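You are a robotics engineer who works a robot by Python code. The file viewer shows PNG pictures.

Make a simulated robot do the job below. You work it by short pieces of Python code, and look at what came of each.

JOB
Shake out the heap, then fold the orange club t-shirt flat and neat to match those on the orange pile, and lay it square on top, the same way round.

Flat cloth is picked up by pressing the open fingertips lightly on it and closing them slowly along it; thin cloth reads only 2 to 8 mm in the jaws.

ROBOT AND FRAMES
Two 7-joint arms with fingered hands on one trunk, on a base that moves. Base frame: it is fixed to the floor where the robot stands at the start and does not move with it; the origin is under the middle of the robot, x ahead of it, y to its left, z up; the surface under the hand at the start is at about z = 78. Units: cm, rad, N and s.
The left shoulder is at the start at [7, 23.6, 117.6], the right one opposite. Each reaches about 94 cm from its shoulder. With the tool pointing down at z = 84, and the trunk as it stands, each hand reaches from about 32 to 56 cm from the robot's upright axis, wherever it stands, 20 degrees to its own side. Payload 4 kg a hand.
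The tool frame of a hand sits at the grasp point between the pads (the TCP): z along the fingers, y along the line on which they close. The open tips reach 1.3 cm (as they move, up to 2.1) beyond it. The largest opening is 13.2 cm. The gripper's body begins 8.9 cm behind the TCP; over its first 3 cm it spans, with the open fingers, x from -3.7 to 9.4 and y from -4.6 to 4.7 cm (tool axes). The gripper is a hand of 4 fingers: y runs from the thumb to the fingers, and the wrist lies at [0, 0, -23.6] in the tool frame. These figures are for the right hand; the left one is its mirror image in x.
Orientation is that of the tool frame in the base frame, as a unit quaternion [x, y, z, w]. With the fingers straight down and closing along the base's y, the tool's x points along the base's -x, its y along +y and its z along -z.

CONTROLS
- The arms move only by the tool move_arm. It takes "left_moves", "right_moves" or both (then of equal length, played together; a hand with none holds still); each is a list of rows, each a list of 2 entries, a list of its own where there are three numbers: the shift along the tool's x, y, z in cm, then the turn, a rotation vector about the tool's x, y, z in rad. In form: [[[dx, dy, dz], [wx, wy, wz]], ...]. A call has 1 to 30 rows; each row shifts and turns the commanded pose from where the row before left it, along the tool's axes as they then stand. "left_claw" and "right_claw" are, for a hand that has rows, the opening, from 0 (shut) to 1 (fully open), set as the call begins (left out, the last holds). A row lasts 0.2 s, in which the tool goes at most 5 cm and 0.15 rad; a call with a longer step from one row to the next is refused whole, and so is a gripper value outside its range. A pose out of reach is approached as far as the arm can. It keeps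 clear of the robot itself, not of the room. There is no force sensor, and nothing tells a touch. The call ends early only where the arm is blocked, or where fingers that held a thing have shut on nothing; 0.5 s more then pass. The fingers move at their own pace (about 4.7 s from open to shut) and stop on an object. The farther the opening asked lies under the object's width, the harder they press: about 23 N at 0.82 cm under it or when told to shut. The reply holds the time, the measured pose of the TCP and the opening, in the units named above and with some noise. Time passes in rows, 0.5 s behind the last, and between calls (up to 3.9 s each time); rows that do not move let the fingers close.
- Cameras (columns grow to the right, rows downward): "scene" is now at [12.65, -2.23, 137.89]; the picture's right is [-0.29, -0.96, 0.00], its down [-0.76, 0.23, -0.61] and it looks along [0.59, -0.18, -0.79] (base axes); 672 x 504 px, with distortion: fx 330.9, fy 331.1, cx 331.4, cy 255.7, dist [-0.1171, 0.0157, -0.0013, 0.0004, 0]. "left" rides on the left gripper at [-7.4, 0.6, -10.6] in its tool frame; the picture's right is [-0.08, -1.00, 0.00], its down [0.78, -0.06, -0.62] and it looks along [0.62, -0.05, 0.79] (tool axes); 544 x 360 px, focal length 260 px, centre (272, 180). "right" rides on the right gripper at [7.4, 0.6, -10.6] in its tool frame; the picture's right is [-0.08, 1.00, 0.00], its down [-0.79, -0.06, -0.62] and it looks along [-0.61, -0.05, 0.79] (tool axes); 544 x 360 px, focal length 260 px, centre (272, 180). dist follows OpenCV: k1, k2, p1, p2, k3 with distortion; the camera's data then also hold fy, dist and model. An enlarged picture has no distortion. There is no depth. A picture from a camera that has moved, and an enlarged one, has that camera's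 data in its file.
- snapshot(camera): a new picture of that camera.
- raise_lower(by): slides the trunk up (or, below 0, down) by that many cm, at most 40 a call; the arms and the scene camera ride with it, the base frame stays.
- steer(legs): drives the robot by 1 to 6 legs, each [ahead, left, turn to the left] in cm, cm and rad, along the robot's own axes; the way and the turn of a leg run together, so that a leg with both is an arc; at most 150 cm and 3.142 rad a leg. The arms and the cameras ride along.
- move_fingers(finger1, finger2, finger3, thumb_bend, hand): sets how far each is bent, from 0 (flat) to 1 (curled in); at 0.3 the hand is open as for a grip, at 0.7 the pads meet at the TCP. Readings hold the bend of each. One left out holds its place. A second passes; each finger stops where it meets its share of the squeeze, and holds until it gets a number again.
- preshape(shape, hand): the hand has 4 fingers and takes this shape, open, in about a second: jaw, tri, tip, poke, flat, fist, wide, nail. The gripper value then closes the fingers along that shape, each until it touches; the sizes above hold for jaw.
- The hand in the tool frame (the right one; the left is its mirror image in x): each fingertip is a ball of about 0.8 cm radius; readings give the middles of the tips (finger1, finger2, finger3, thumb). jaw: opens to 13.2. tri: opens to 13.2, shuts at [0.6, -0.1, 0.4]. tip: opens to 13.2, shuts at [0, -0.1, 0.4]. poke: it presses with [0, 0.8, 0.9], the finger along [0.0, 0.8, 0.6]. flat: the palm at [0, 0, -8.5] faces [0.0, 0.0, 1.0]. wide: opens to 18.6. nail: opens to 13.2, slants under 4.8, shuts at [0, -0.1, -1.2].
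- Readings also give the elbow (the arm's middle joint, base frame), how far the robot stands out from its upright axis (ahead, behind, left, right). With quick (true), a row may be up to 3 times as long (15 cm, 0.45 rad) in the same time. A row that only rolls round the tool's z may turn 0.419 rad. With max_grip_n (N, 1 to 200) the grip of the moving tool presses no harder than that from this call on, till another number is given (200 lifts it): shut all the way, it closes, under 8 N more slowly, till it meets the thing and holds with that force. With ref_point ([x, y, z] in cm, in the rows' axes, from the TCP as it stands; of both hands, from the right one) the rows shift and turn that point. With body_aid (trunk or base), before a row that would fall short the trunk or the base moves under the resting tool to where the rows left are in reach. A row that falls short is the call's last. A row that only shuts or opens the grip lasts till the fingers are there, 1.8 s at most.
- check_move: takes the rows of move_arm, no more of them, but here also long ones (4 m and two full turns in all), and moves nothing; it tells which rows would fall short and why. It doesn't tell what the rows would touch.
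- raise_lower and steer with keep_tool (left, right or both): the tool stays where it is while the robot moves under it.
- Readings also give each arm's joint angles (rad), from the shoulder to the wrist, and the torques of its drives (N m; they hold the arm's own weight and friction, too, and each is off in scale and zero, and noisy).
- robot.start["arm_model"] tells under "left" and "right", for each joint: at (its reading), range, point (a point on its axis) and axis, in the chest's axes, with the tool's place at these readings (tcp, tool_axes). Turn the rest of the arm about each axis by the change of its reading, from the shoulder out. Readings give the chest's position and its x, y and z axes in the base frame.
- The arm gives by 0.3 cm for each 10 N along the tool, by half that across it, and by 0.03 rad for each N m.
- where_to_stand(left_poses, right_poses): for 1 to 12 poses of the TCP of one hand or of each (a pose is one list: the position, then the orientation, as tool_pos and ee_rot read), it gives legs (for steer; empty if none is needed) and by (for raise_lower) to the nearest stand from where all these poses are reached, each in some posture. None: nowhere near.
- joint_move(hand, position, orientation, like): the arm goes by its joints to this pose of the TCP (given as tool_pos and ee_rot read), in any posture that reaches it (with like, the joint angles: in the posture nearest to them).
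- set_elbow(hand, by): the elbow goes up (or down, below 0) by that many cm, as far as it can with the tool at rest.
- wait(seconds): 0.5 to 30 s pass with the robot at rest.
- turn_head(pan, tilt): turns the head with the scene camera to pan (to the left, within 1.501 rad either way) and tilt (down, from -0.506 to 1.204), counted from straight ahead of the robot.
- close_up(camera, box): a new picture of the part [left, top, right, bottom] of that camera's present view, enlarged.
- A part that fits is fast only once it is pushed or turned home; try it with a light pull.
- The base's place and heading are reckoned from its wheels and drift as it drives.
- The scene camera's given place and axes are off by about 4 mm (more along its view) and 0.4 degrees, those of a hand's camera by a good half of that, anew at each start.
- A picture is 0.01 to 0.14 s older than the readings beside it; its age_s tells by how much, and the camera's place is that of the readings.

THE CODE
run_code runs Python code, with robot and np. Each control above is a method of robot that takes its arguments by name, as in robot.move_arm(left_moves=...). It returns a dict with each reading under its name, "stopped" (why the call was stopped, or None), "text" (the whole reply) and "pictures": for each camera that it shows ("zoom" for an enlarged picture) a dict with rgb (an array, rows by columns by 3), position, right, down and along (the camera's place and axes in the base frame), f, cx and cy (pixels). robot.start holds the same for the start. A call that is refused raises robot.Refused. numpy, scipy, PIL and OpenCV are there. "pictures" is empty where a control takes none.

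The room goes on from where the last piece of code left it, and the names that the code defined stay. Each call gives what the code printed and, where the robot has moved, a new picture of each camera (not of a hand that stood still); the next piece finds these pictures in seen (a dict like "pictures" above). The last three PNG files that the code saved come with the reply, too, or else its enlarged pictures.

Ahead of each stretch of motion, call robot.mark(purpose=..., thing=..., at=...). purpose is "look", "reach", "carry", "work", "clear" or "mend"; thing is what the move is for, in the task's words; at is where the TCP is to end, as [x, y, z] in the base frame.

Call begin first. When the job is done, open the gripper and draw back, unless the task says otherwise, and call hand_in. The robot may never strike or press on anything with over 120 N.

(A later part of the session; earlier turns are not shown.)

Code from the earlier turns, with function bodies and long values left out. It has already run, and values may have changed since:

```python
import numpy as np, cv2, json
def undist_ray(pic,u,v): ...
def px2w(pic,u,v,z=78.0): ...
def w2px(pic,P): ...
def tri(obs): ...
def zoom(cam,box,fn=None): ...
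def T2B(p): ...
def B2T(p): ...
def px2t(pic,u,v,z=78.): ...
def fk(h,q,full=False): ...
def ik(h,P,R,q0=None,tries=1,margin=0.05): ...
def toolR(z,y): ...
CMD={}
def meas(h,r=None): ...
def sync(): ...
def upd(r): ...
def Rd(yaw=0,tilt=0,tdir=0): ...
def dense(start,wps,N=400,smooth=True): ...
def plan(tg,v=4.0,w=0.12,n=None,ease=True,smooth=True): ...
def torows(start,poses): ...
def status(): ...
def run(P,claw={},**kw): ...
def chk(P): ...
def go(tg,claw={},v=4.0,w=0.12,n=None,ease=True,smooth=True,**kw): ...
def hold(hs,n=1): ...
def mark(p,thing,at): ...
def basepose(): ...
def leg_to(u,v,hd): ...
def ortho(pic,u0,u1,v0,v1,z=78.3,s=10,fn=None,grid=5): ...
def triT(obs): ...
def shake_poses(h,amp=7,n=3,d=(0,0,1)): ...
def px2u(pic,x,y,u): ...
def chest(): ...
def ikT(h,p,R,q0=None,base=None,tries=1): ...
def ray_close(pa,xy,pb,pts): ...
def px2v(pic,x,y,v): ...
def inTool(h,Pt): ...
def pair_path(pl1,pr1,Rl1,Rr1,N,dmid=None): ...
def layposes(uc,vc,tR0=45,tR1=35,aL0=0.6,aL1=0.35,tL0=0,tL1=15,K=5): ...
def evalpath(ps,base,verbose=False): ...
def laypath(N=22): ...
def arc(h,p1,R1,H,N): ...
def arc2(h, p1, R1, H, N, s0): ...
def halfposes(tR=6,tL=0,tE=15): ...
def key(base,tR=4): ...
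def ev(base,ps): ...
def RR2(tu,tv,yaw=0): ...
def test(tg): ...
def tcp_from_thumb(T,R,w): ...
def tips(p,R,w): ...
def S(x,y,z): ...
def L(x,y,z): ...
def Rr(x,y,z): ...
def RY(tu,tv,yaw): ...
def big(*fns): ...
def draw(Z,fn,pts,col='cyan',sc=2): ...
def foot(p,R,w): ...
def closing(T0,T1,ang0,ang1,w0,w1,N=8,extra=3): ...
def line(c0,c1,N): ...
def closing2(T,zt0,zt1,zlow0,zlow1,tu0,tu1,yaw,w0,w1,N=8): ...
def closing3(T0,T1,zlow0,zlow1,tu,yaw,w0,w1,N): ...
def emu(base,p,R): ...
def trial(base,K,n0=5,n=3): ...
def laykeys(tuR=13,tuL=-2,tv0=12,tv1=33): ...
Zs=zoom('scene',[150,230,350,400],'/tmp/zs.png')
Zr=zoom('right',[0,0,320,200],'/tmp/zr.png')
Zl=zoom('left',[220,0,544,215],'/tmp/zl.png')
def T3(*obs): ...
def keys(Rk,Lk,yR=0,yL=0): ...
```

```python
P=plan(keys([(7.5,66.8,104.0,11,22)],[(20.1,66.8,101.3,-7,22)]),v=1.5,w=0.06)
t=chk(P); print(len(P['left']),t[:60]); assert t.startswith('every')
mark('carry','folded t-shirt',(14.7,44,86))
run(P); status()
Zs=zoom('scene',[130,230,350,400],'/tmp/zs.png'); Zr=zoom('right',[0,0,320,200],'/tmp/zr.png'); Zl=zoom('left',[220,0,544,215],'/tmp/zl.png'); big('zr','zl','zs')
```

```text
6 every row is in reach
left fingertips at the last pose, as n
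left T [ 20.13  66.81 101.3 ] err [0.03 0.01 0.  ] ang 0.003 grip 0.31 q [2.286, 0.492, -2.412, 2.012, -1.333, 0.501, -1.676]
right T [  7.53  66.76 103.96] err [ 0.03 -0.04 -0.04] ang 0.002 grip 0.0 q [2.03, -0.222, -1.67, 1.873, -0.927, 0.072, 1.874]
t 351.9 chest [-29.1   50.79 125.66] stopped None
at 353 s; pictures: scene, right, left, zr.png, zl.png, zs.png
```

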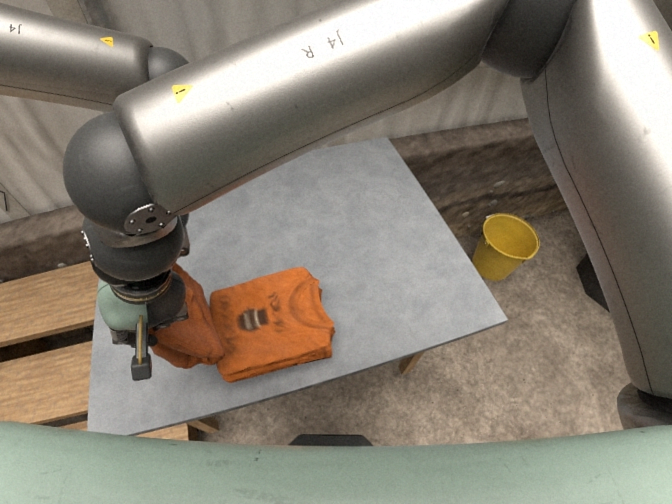

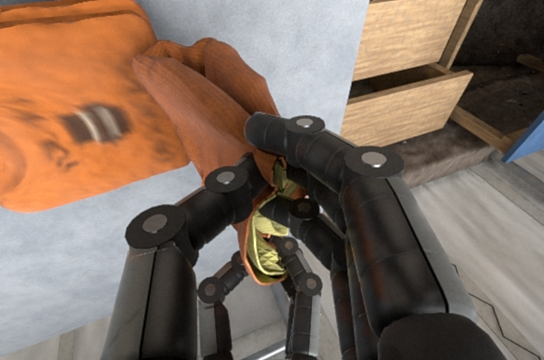

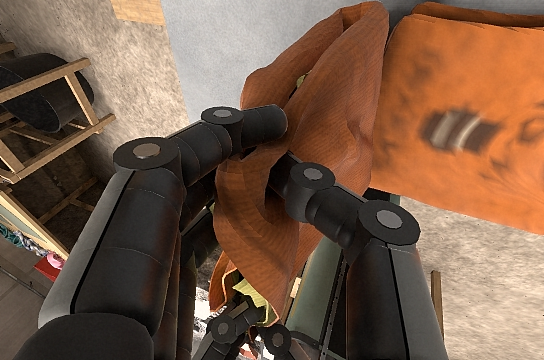

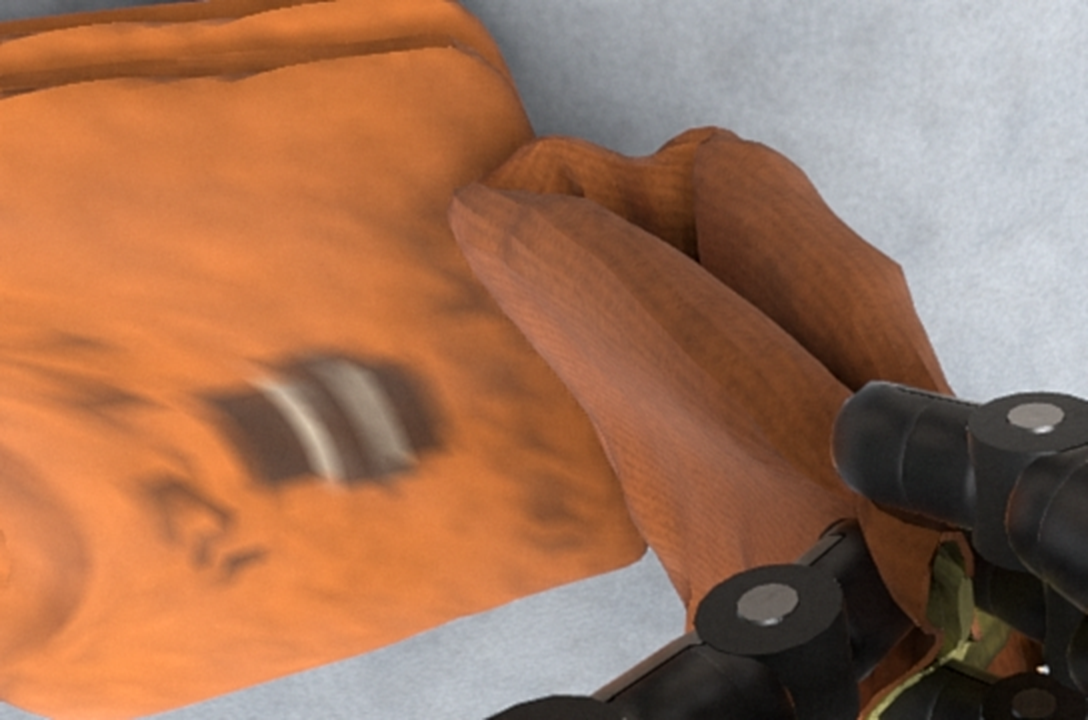

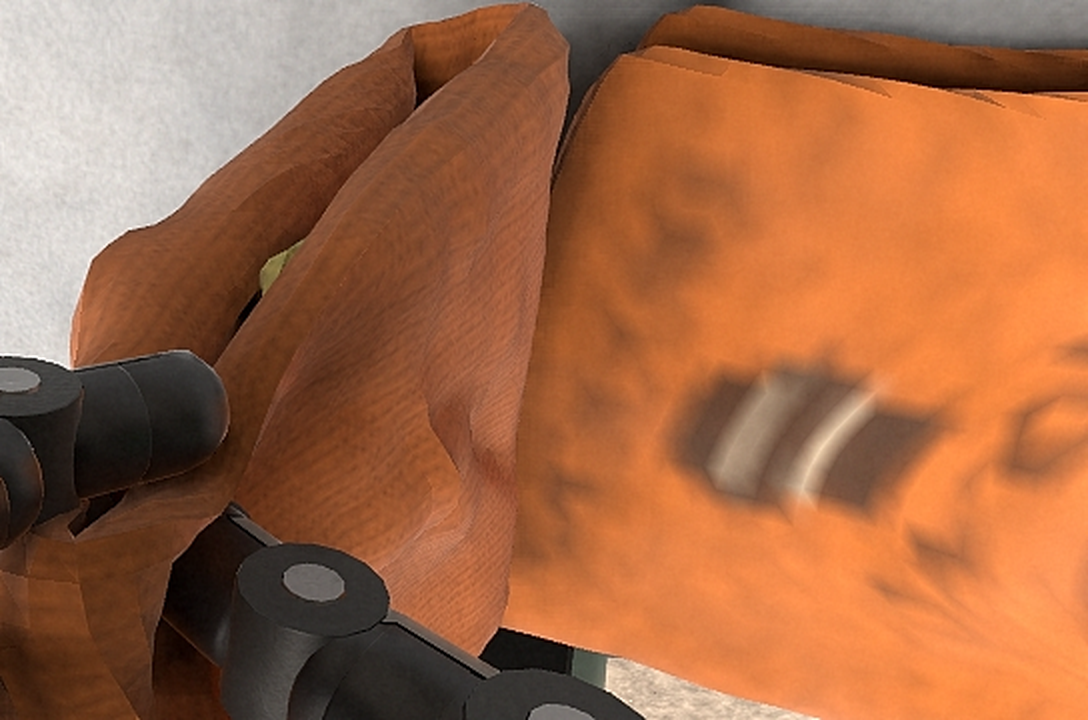

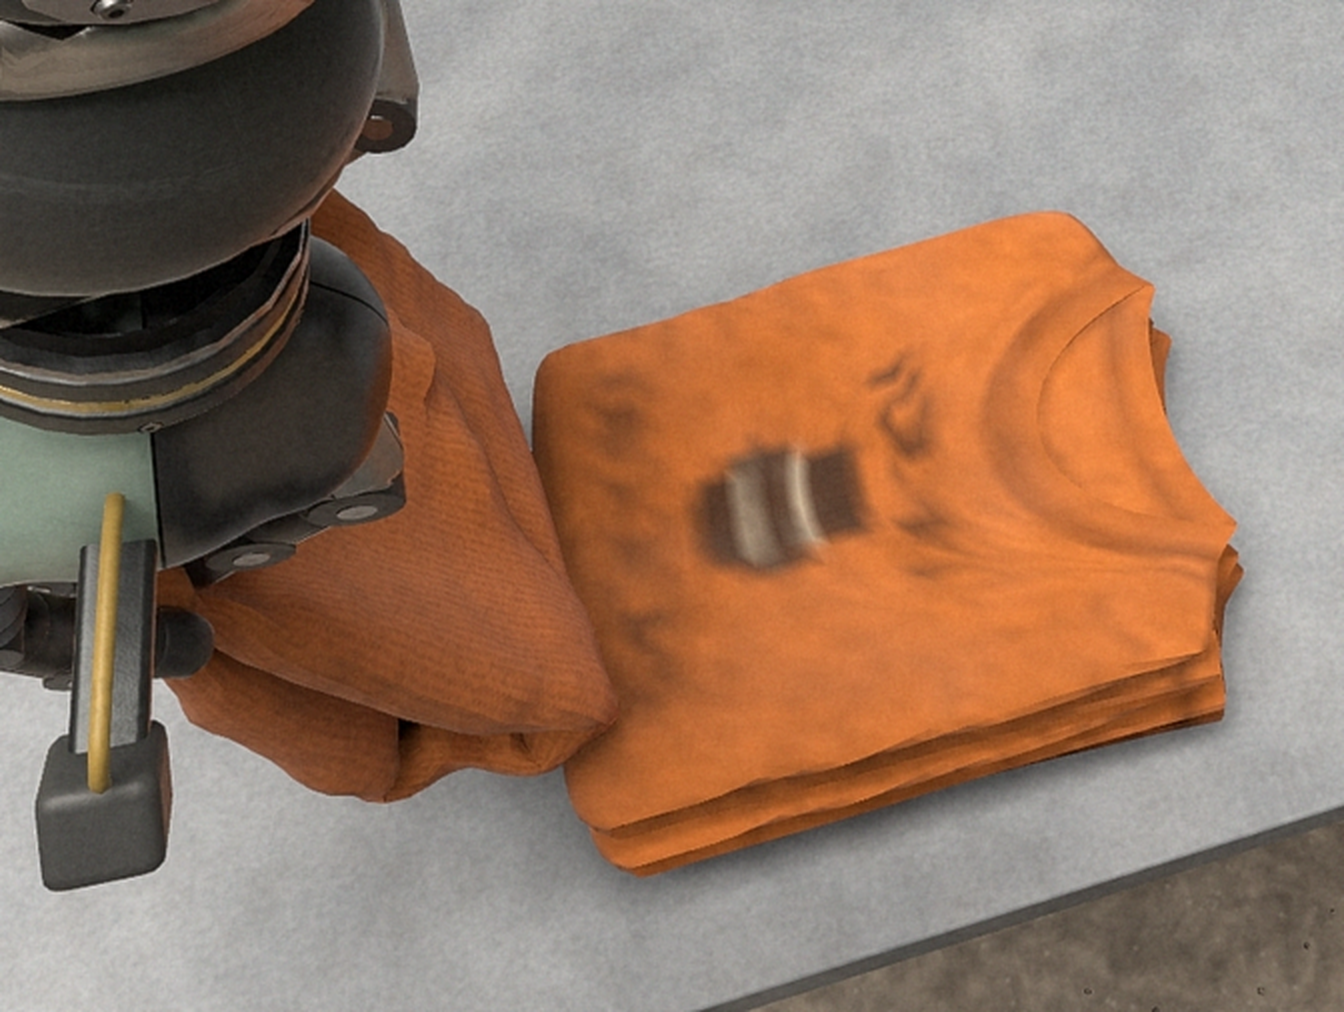

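```python
print('near: hem side',T3((Zs,616,718),(Zr,460,190)),'mid',T3((Zs,540,775),(Zr,540,138)),'chest kink',T3((Zs,385,800),(Zr,715,128)))
print('far hem side',T3((Zs,490,325),(Zl,568,48)))
for z in (83,84,85,86): print(z,L(568,48,z),L(530,4,z),L(408,27,z),S(490,325,z))
print('pile far-left corner',T3((Zs,545,358),(Zl,622,55),(Zr,645,555)),'near-left',T3((Zs,605,828),(Zr,455,47)))
print('far edge L',L(640,48,83),L(1080,95,83),'fold L',L(555,175,83))
```

```text
near: hem side (array([ 8.3, 60.8, 84.6]), array([0.44, 0.44])) mid (array([ 7.1, 63.3, 84.9]), array([0.54, 0.54])) chest kink (array([ 7.3, 67.9, 85.6]), array([0.46, 0.46]))
far hem side (array([24. , 63.7, 85.3]), array([0.02, 0.02]))
83 [23.6 63.7 83. ] [24.4 64.9 83. ] [23.6 67.7 83. ] [25.6 64.3 83. ]
84 [23.7 63.7 84. ] [24.5 64.8 84. ] [23.8 67.6 84. ] [24.9 64.1 84. ]
85 [23.9 63.7 85. ] [24.7 64.8 85. ] [23.9 67.4 85. ] [24.2 63.8 85. ]
86 [24.1 63.6 86. ] [24.8 64.7 86. ] [24.1 67.3 86. ] [23.5 63.5 86. ]
pile far-left corner (array([23.6, 62.3, 83.7]), array([0.5 , 0.12, 0.45])) near-left (array([ 5.5, 61.9, 82.5]), array([0.46, 0.46]))
far edge L [23.7 62.  83. ] [23.9 52.9 83. ] fold L [20.6 63.  83. ]
at 353 s; pictures: none, as the robot has not moved
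```

```python
Rk=[(6.7,66.0,102.4,11,22),(6.8,62,101.8,11,23),(7.1,56.5,100.2,11,25),(7.6,51.5,96.6,11,28)]
Lk=[(19.3,66.0,99.8,-7,22),(19.4,62.3,99.2,-7,23),(19.8,57.4,97.6,-7,25),(20.3,53.1,94.5,-7,28)]
P=plan(keys(Rk,Lk),v=2.0)
t=chk(P); print(len(P['left']),t[:60]); assert t.startswith('every')
run(P); status()
Zs=zoom('scene',[170,240,360,400],'/tmp/zs.png'); Zr=zoom('right',[100,0,460,240],'/tmp/zr.png'); Zl=zoom('left',[100,0,460,240],'/tmp/zl.png'); big('zr','zl','zs')
```

```text
11 every row is in reach
left fingertips at the last pose, as n
left T [20.34 53.   94.52] err [ 0.04 -0.1   0.02] ang 0.006 grip 0.24 q [2.012, 0.051, -2.335, 1.646, -1.323, 0.583, -1.552]
right T [ 7.69 51.5  96.63] err [ 0.09 -0.    0.03] ang 0.006 grip 0.0 q [1.852, 0.26, -1.904, 2.206, -0.735, -0.134, 1.564]
t 356.1 chest [-29.08  50.63 125.63] stopped None
at 358 s; pictures: scene, right, left, zr.png, zl.png, zs.png
```

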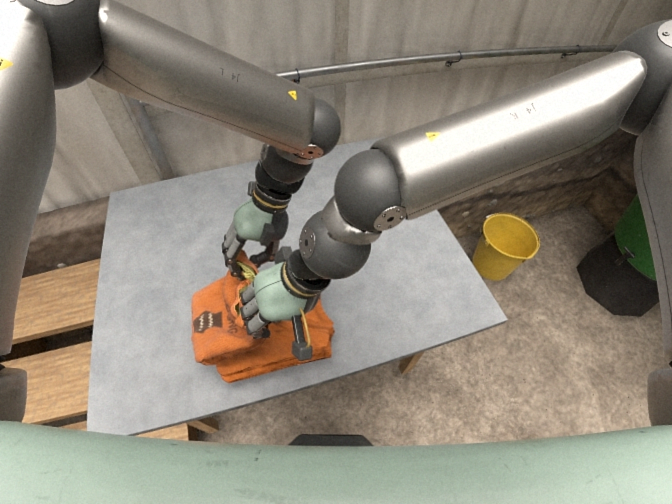

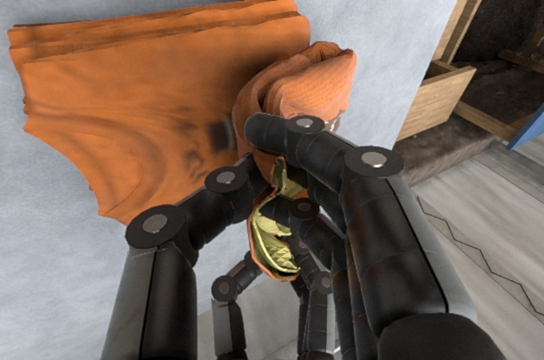

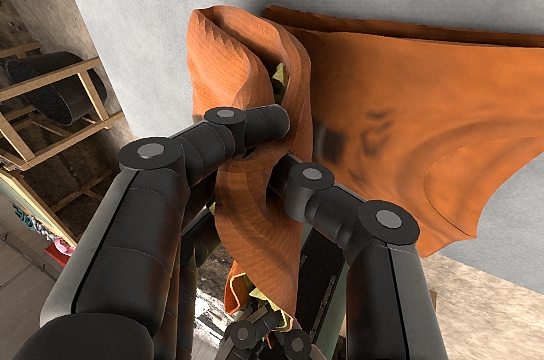

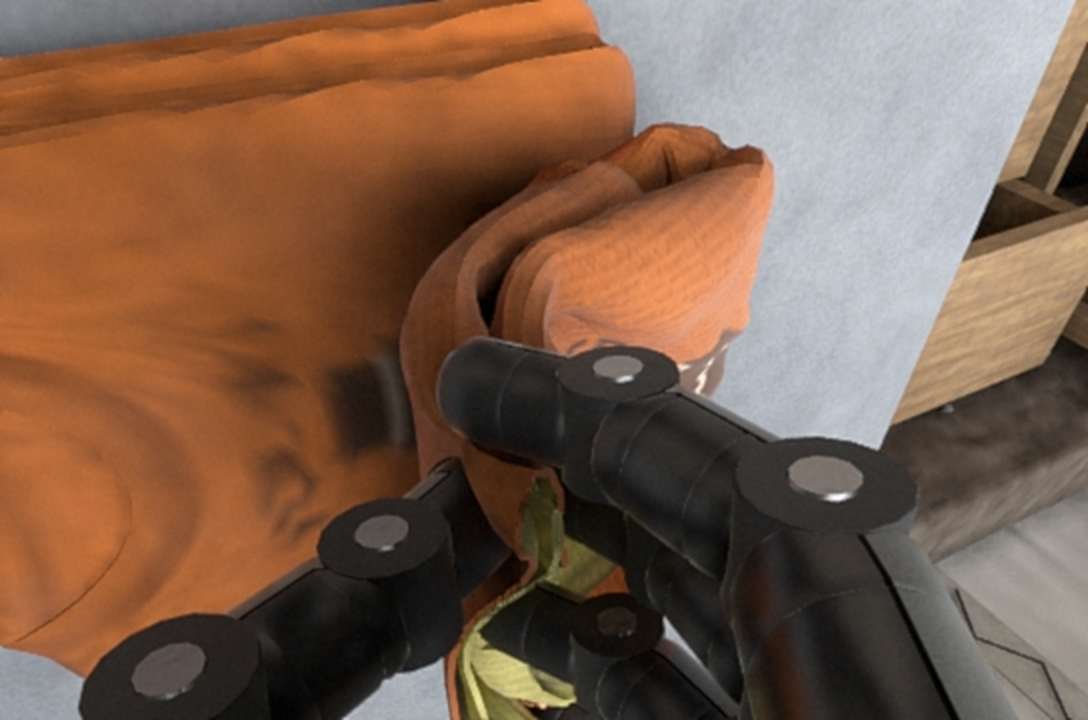

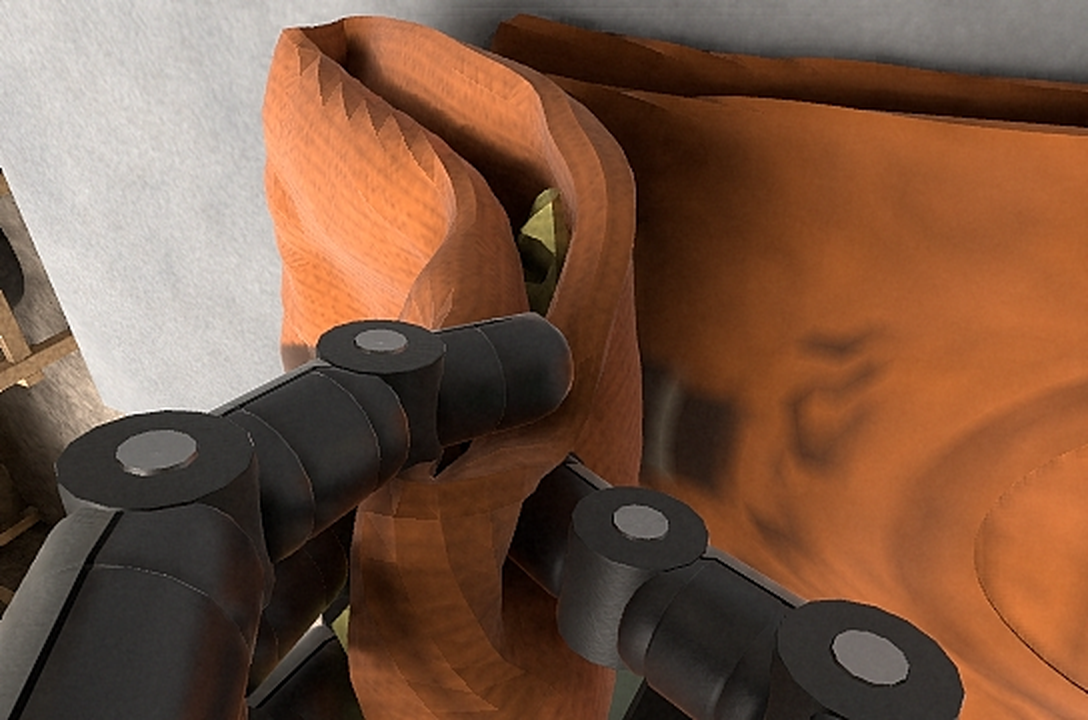

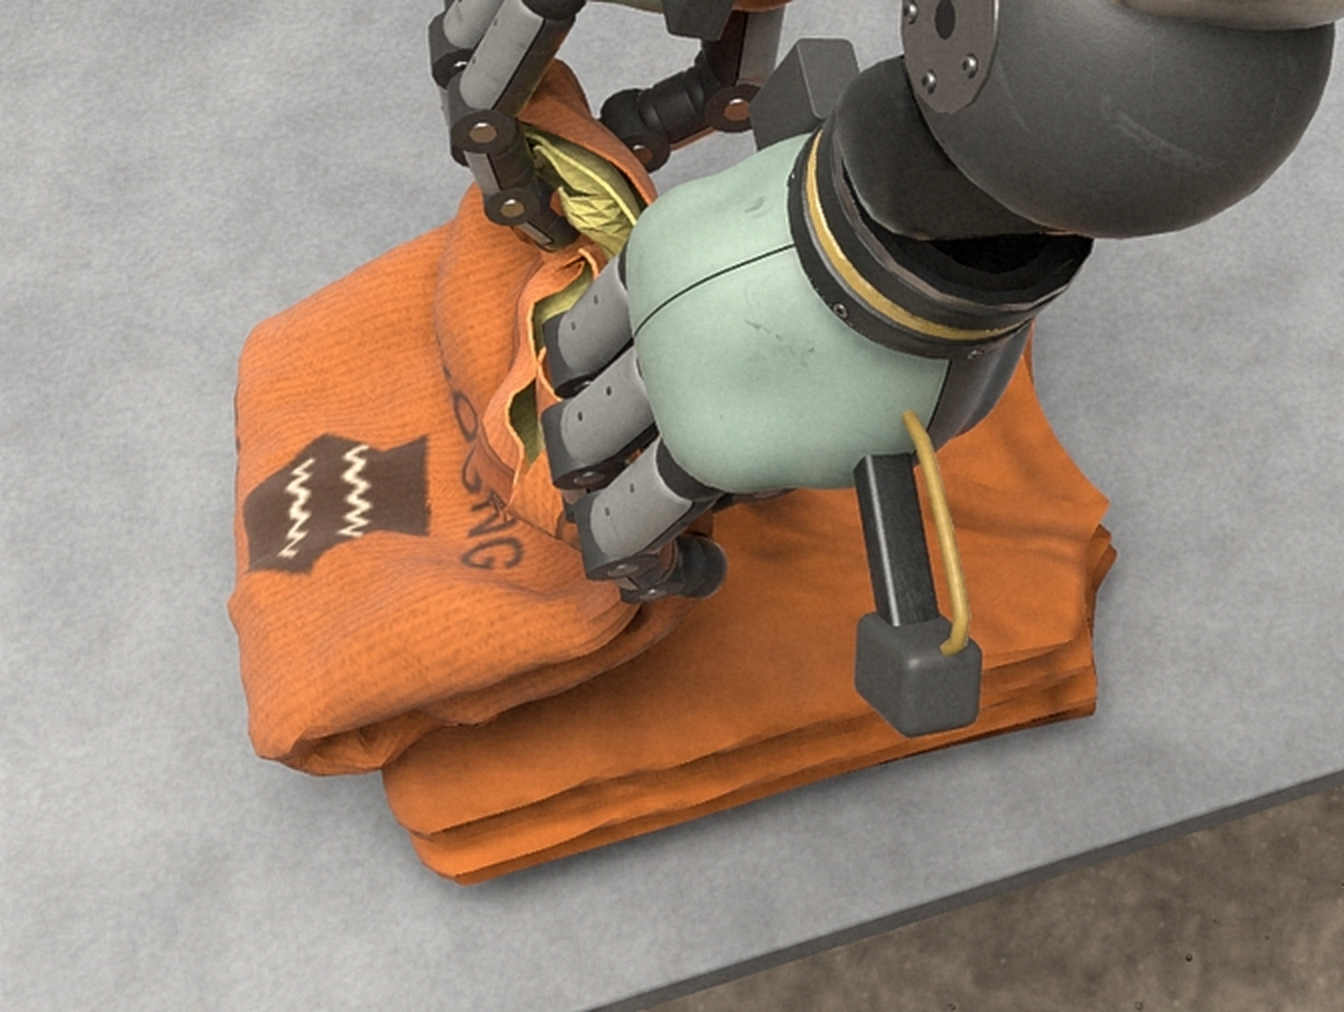

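```python
print('near chest kink',T3((Zs,258,755),(Zr,765,150)),'mid',T3((Zs,330,775),(Zr,680,125)),'hem kink',T3((Zs,450,725),(Zr,560,165)))
print('far chest kink',T3((Zs,248,335),(Zl,283,32)))
for z in (84,85,86,87,88): print(z,'vase top',S(428,437,z),S(428,533,z),'vase bottom',S(245,495,z),S(250,570,z),'far',L(283,32,z),L(370,17,z))
print('collar',T3((Zs,512,510),(Zr,625,570)))
Zl2=zoom('left',[200,240,320,360],'/tmp/zl.png'); big('zl')
```

```text
near chest kink (array([ 8.1, 65.9, 85.6]), array([0.39, 0.39])) mid (array([ 8. , 64.7, 82.7]), array([0.43, 0.43])) hem kink (array([ 9.3, 61.3, 80.9]), array([0.48, 0.48]))
far chest kink (array([23.6, 66.1, 83.8]), array([0.05, 0.05]))
84 vase top [17.7 60.3 84. ] [14.2 60.6 84. ] vase bottom [17.3 66.4 84. ] [14.6 66.3 84. ] far [23.7 66.  84. ] [24.4 63.  84. ]
85 vase top [17.1 60.1 85. ] [13.7 60.4 85. ] vase bottom [16.7 66.  85. ] [14. 66. 85.] far [24.  65.1 85. ] [24.6 62.2 85. ]
86 vase top [16.6 59.9 86. ] [13.2 60.2 86. ] vase bottom [16.2 65.7 86. ] [13.5 65.7 86. ] far [24.2 64.2 86. ] [24.8 61.5 86. ]
87 vase top [16.  59.7 87. ] [12.7 60.  87. ] vase bottom [15.6 65.4 87. ] [13.  65.4 87. ] far [24.5 63.3 87. ] [25.1 60.7 87. ]
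88 vase top [15.4 59.4 88. ] [12.2 59.8 88. ] vase bottom [15.1 65.1 88. ] [12.5 65.1 88. ] far [24.8 62.3 88. ] [25.3 60.  88. ]
collar (array([ 8.2, 54.2, 97.6]), array([1.58, 1.58]))
at 363 s; pictures: zl.png
```

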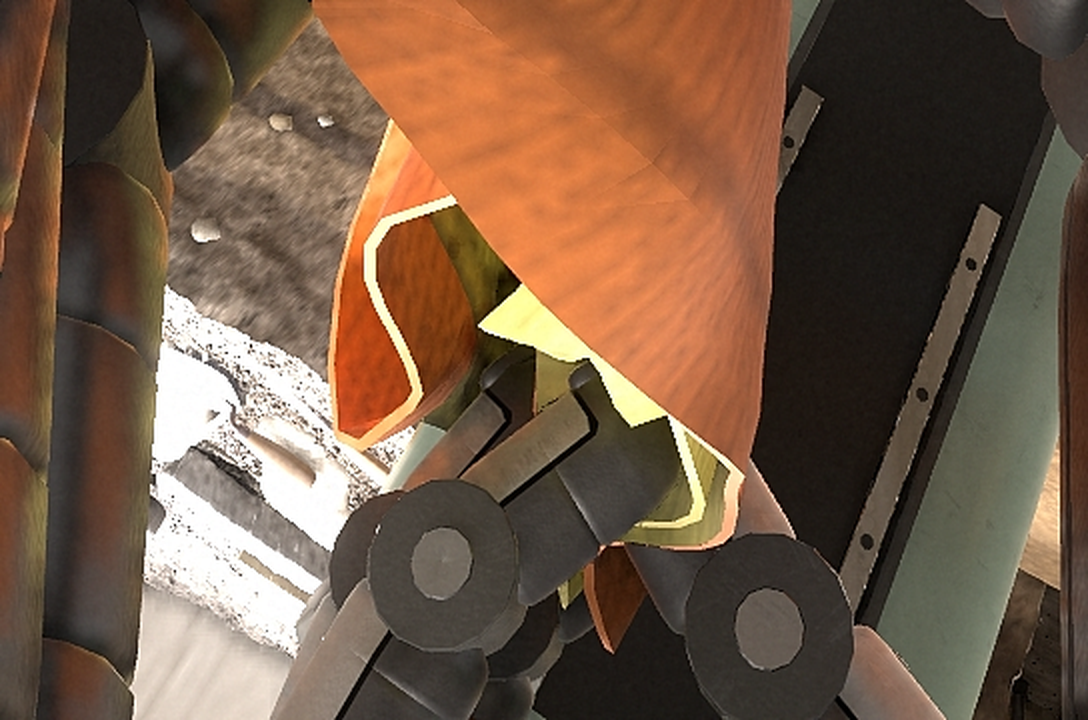

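```python
Rk=[(7.9,47,92.0,11,31),(8.1,43.8,87.6,11,33)]
Lk=[(20.7,48.9,90.8,-7,31),(20.9,46.3,87.3,-7,33)]
P=plan(keys(Rk,Lk),v=1.8)
t=chk(P); print(len(P['left']),t[:60]); assert t.startswith('every')
run(P); status()
Zs=zoom('scene',[170,240,360,400],'/tmp/zs.png'); Zr=zoom('right',[100,0,544,290],'/tmp/zr.png'); Zl=zoom('left',[30,0,474,290],'/tmp/zl.png'); big('zr','zl','zs')
```

```text
9 every row is in reach
left fingertips at the last pose, as n
left T [20.98 46.21 87.32] err [ 0.08 -0.09  0.02] ang 0.005 grip 0.24 q [1.782, -0.272, -2.475, 1.201, -1.358, 0.688, -1.658]
right T [ 8.09 43.72 87.61] err [-0.01 -0.08  0.01] ang 0.004 grip 0.0 q [1.637, 0.532, -2.098, 2.159, -0.511, -0.175, 1.091]
t 370.2 chest [-29.11  50.53 125.69] stopped None
at 370 s; pictures: scene, right, left, zr.png, zl.png, zs.png
```

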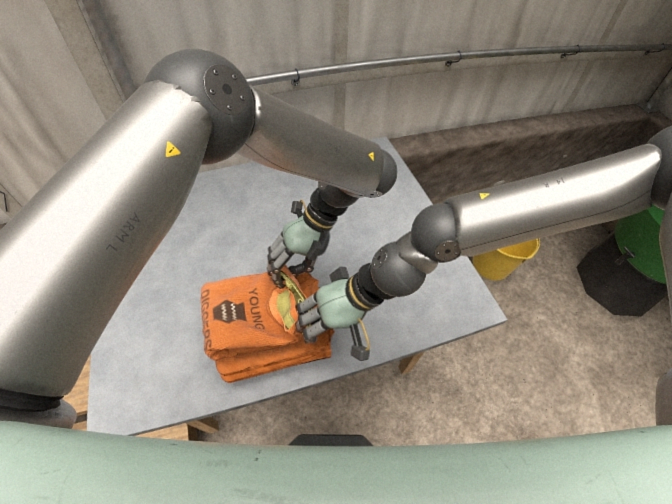

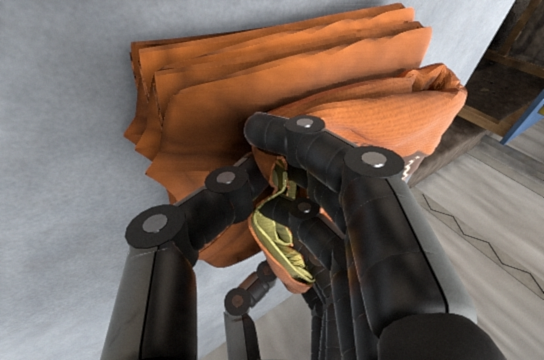

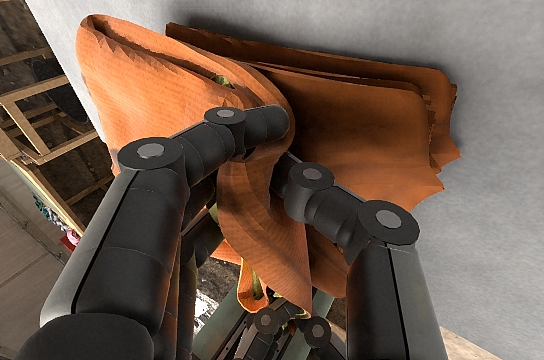

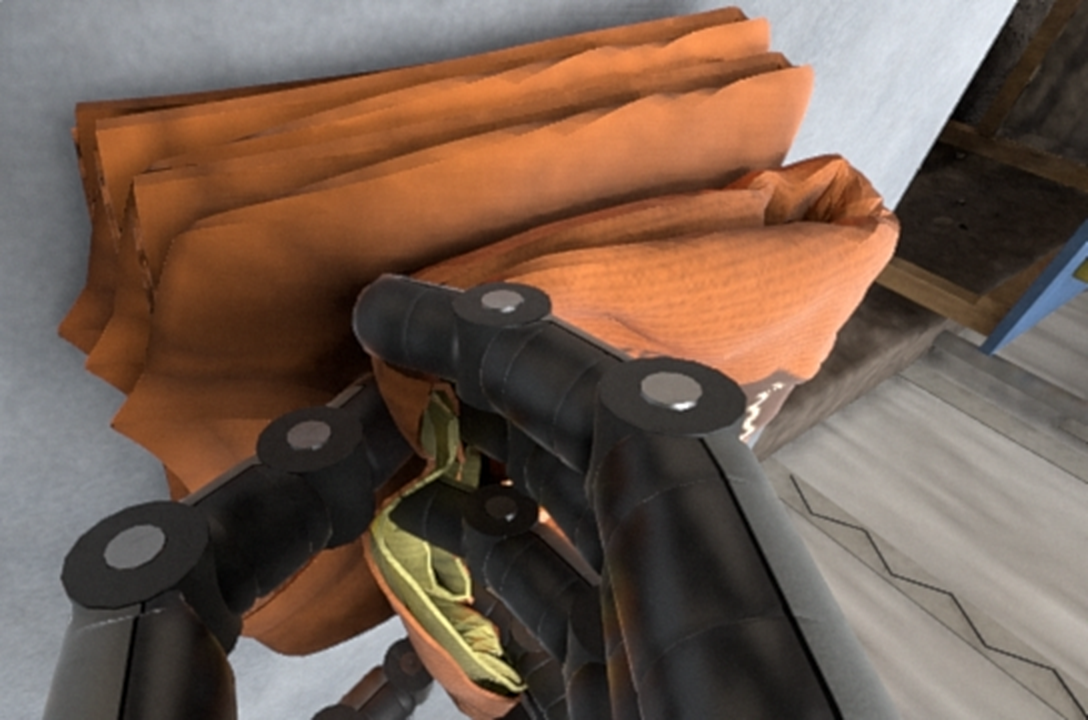

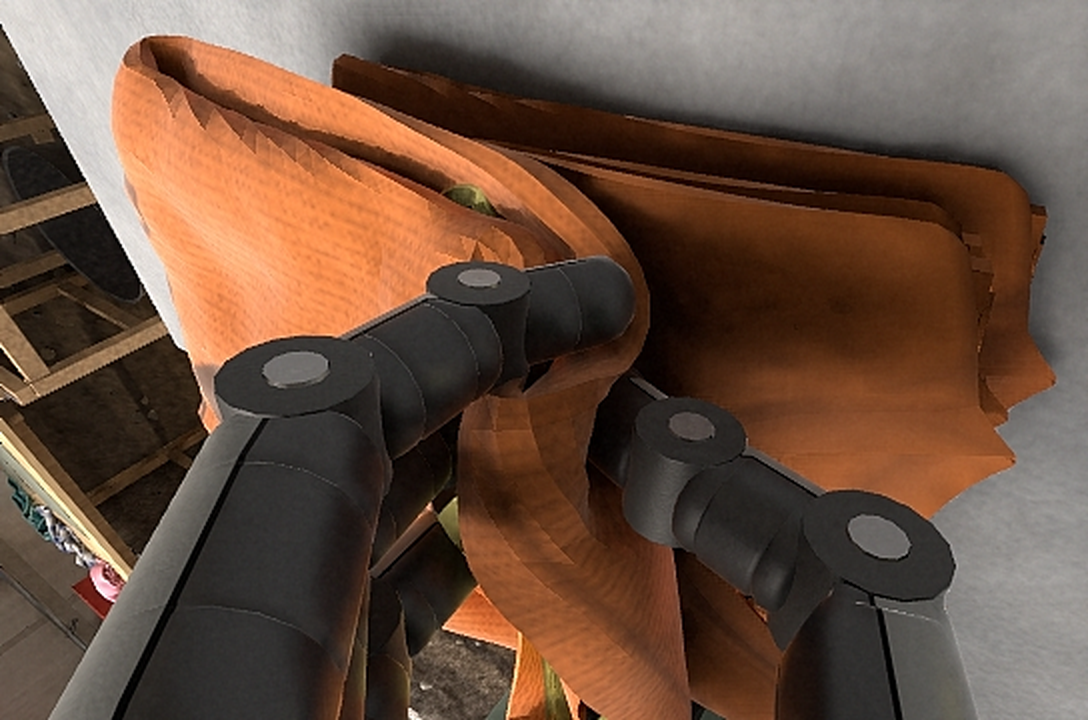

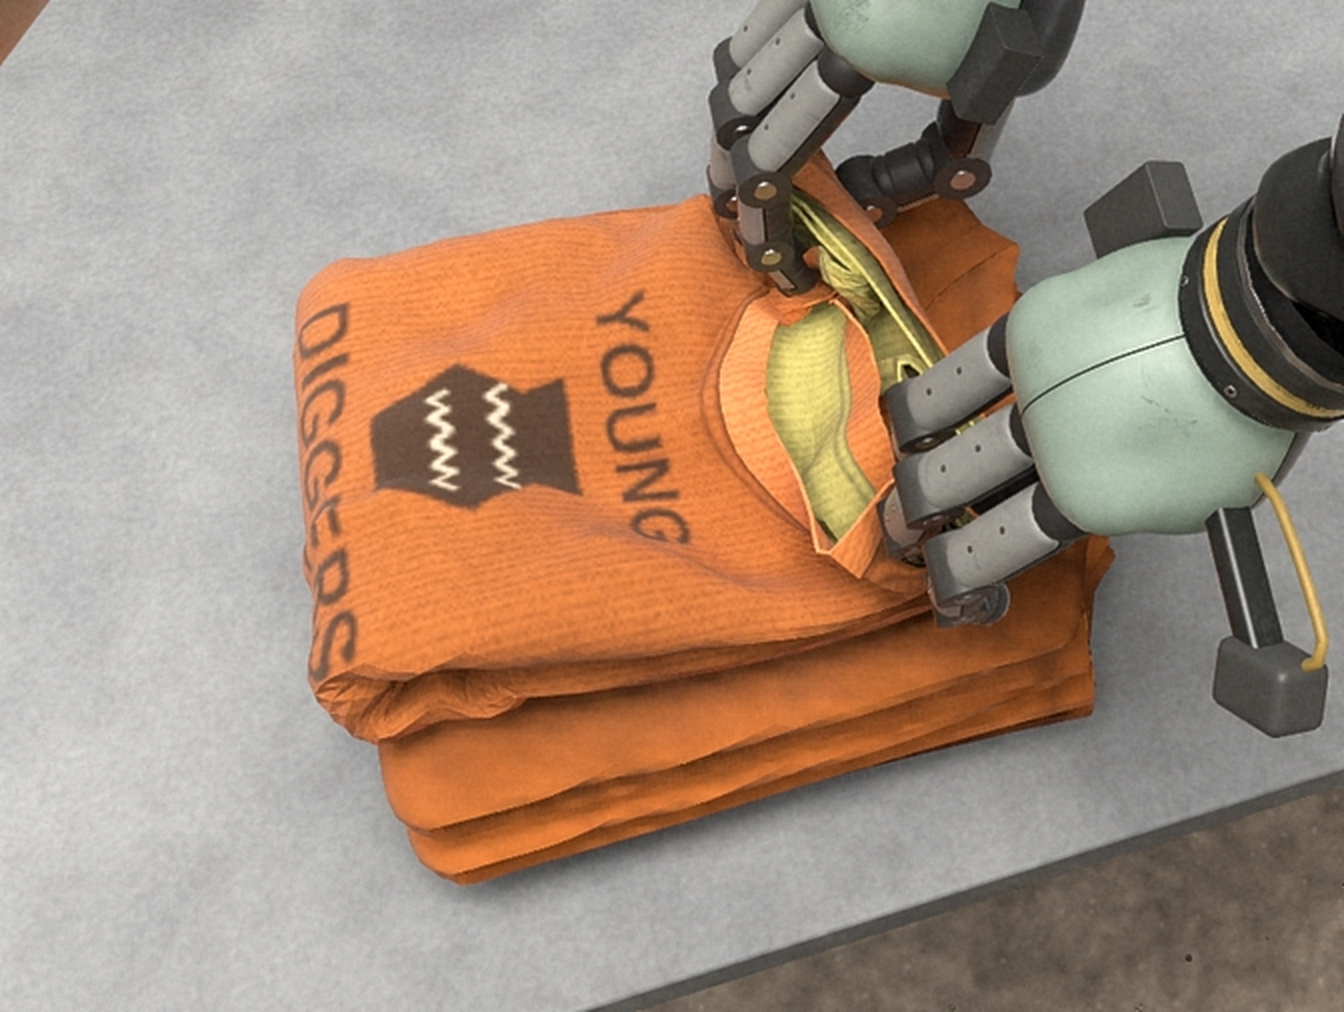

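```python
print('near chest kink',T3((Zs,312,685),(Zr,893,215)),'mid',T3((Zs,372,740),(Zr,835,157)),'hem kink',T3((Zs,480,715),(Zr,740,183)))
print('far fold corner',T3((Zs,330,263),(Zl,140,42)))
for z in (84.5,85.5,86.5): print(z,'fold',S(296,320,z),S(300,480,z),S(310,660,z),'far',S(400,248,z),S(550,218,z),S(690,198,z),'near',S(480,665,z),S(700,650,z),S(850,622,z))
for z in (83.7,84.5): print(z,'near low',S(600,690,z),S(780,655,z),Rr(560,222,z),Rr(440,262,z),'far L',L(330,88,z),L(520,165,z))
print('vase',S(567,379,86),S(581,493,86),S(370,428,86),S(376,490,86))
print('collar front low',S(702,400,86),'pile corner',S(420,828,82.8),Rr(810,68,82.8))
print('collar tips',S(818,550,88),S(862,577,88),S(830,295,87))
o=ortho(Zs,0,32,34,70,z=85.5,s=30,fn='/tmp/o1.png')
```

```text
near chest kink (array([ 9.3, 63.8, 86.8]), array([0.35, 0.35])) mid (array([ 8. , 62.8, 84.4]), array([0.32, 0.32])) hem kink (array([ 8.5, 59.7, 83.2]), array([0.5, 0.5]))
far fold corner (array([24.9, 62.7, 85.1]), array([0.01, 0.01]))
84.5 fold [23.3 64.1 84.5] [17.1 64.4 84.5] [10.7 64.5 84.5] far [25.3 60.4 84.5] [25.  55.  84.5] [24.4 50.  84.5] near [ 9.  59.4 84.5] [ 7.5 52.6 84.5] [ 7.1 47.9 84.5]
85.5 fold [22.7 63.9 85.5] [16.5 64.1 85.5] [10.3 64.2 85.5] far [24.6 60.2 85.5] [24.3 54.9 85.5] [23.7 50.  85.5] near [ 8.6 59.2 85.5] [ 7.1 52.6 85.5] [ 6.7 47.9 85.5]
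86.5 fold [22.  63.6 86.5] [16.  63.8 86.5] [ 9.8 63.9 86.5] far [23.9 59.9 86.5] [23.6 54.8 86.5] [23.  49.9 86.5] near [ 8.2 59.  86.5] [ 6.7 52.5 86.5] [ 6.3 47.9 86.5]
83.7 near low [ 7.5 56.  83.7] [ 6.9 50.3 83.7] [ 7.9 50.8 83.7] [ 7.9 46.8 83.7] far L [24.4 56.8 83.7] [23.7 50.6 83.7]
84.5 near low [ 7.1 55.9 84.5] [ 6.6 50.3 84.5] [ 7.3 49.9 84.5] [ 7.3 46.2 84.5] far L [24.7 55.7 84.5] [24.1 49.9 84.5]
vase [17.4 55.1 86. ] [13.2 55.3 86. ] [17.5 61.6 86. ] [15.2 61.6 86. ]
collar front low [15.3 50.9 86. ] pile corner [ 5.1 62.1 82.8] [ 5.8 61.9 82.8]
collar tips [ 8.2 48.3 88. ] [ 6.9 47.2 88. ] [17.5 46.  87. ]
at 370 s; pictures: o1.png
```

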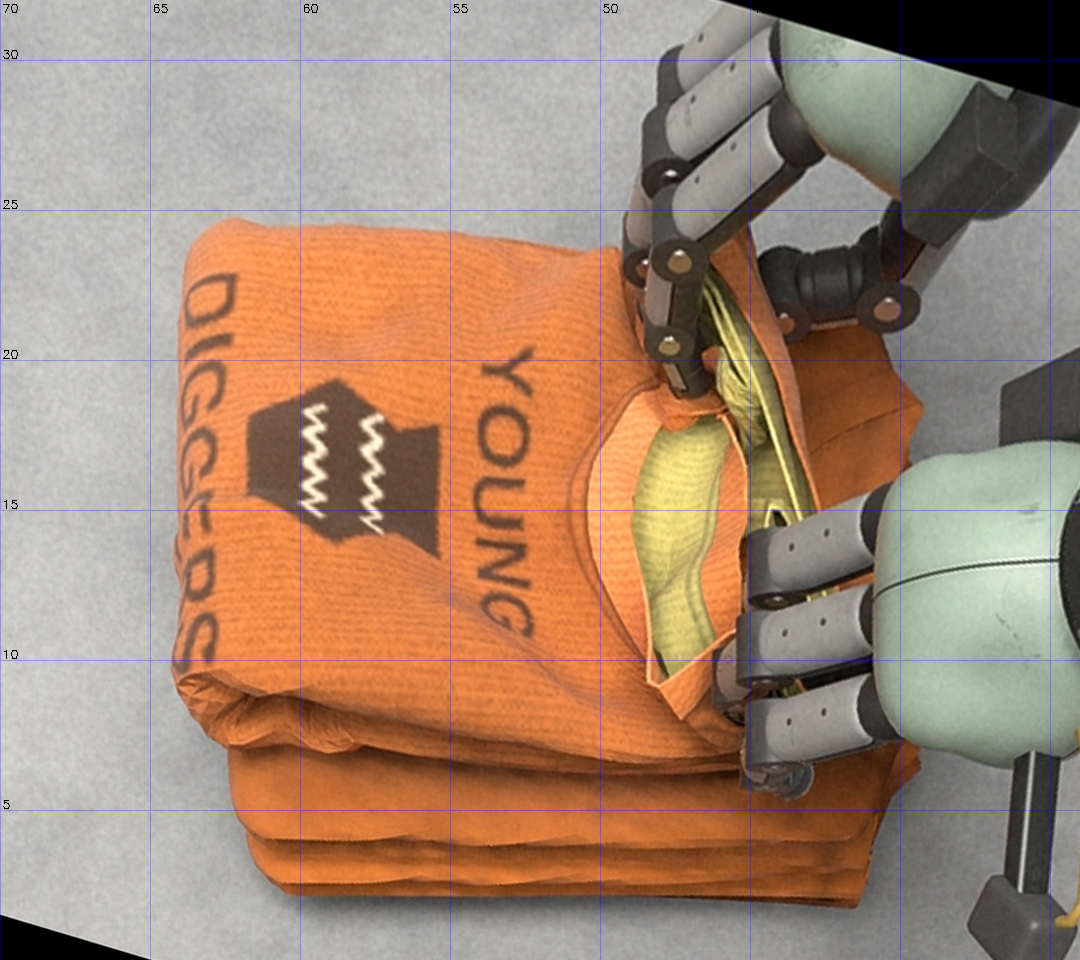

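```python
def tcp_from_finger(F,R,w): return np.array(F,float)-R@np.array([0,(w/2+0.78),0.5])
rel={}
for h,tu in(('right',11),('left',-7)):
    p,R=CMD[h]; F=p+R@np.array([0,0.9,0.5]); w1=2.8
    p1=tcp_from_finger(F+[0,-0.3,0.0 if h=='right' else 0.15],R,w1); T1=np.array(tips(p1,R,w1)[3]); print(h,p1,tips(p1,R,w1))
    rel[h]=[(p1,R),T1,tu]
A={h:line(CMD[h],rel[h][0],5) for h in rel}
def tp(h,v,z,tv): 
    R=RY(rel[h][2],tv,0); return (tcp_from_thumb((rel[h][1][0],v,z),R,2.8),R)
tgB={'right':[tp('right',38,85.1,27),tp('right',34.5,85.6,20),tp('right',33.5,89.5,12)],'left':[tp('left',39.5,85.1,24),tp('left',35,85.6,14),tp('left',34,89.5,8)]}
sv=dict(CMD)
for h in rel: CMD[h]=rel[h][0]
B=plan(tgB,v=1.5,w=0.06)
for h in rel: CMD[h]=sv[h]
PP={h:A[h]+B[h] for h in A}
print(len(PP['left']),chk(PP)[:300]); print([tips(*k,2.8) for k in tgB['left']])
```

```text
right [ 8.23 42.42 86.92] [array([ 5.83, 44.53, 87.22]), array([ 8.09, 44.53, 87.66]), array([10.35, 44.53, 88.1 ]), array([ 8.54, 40.65, 85.33])]
left [20.82 44.92 86.76] [array([18.63, 47.03, 87.8 ]), array([20.91, 47.03, 87.52]), array([23.19, 47.03, 87.24]), array([20.62, 43.16, 85.14])]
16 every row is in reach
left fingertips at the last pose, as now bent (base frame): [[58.6, 4.1, 89.8], [56.1, 4.9, 89.7], [54.1, 3.4, 90.1], [56.6, 3.0, 90.1]]
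right fingertips at the last pose, as now bent (base frame): [[42.5, -0.4, 89.6], [44.4, 1.4, 89.7], [46.9, 0.6, 90.4], [44.8, -0.5, 89.8]]
[[array([18.55, 43.69, 87.13]), array([20.84, 43.69, 86.85]), array([23.12, 43.69, 86.57]), array([20.62, 39.5 , 85.1 ])], [array([18.46, 39.44, 86.89]), array([20.74, 39.44, 86.61]), array([23.03, 39.44, 86.33]), array([20.62, 35.  , 85.6 ])], [array([18.4 , 38.52, 90.33]), array([20.69, 38.52, 90.05]), array([22.97, 38.52, 89.76]), array([20.62, 34.  , 89.5 ])]]
at 370 s; pictures: scene
```

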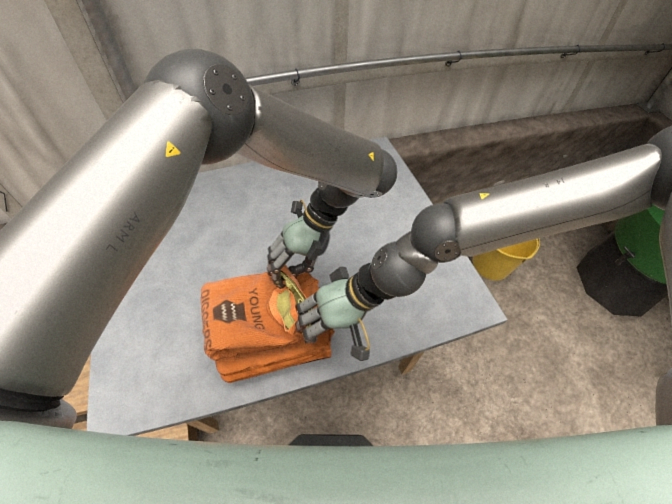

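```python
mark('clear','folded t-shirt',(14.5,36,90))
run(A,claw={'left':2.8/13.2,'right':2.8/13.2}); status()
Zs=zoom('scene',[170,240,360,400],'/tmp/zs.png'); Zr=zoom('right',[100,30,500,330],'/tmp/zr.png'); Zl=zoom('left',[60,30,474,330],'/tmp/zl.png'); big('zr','zl','zs')
```

```text
left T [20.91 44.83 86.8 ] err [ 0.09 -0.09  0.04] ang 0.005 grip 2.92 q [1.756, -0.319, -2.499, 1.129, -1.365, 0.719, -1.681]
right T [ 8.24 42.39 86.9 ] err [ 0.01 -0.04 -0.02] ang 0.004 grip 2.82 q [1.628, 0.567, -2.114, 2.147, -0.503, -0.157, 1.047]
t 371.8 chest [-29.13  50.48 125.69] stopped None
at 372 s; pictures: scene, right, left, zr.png, zl.png, zs.png
```

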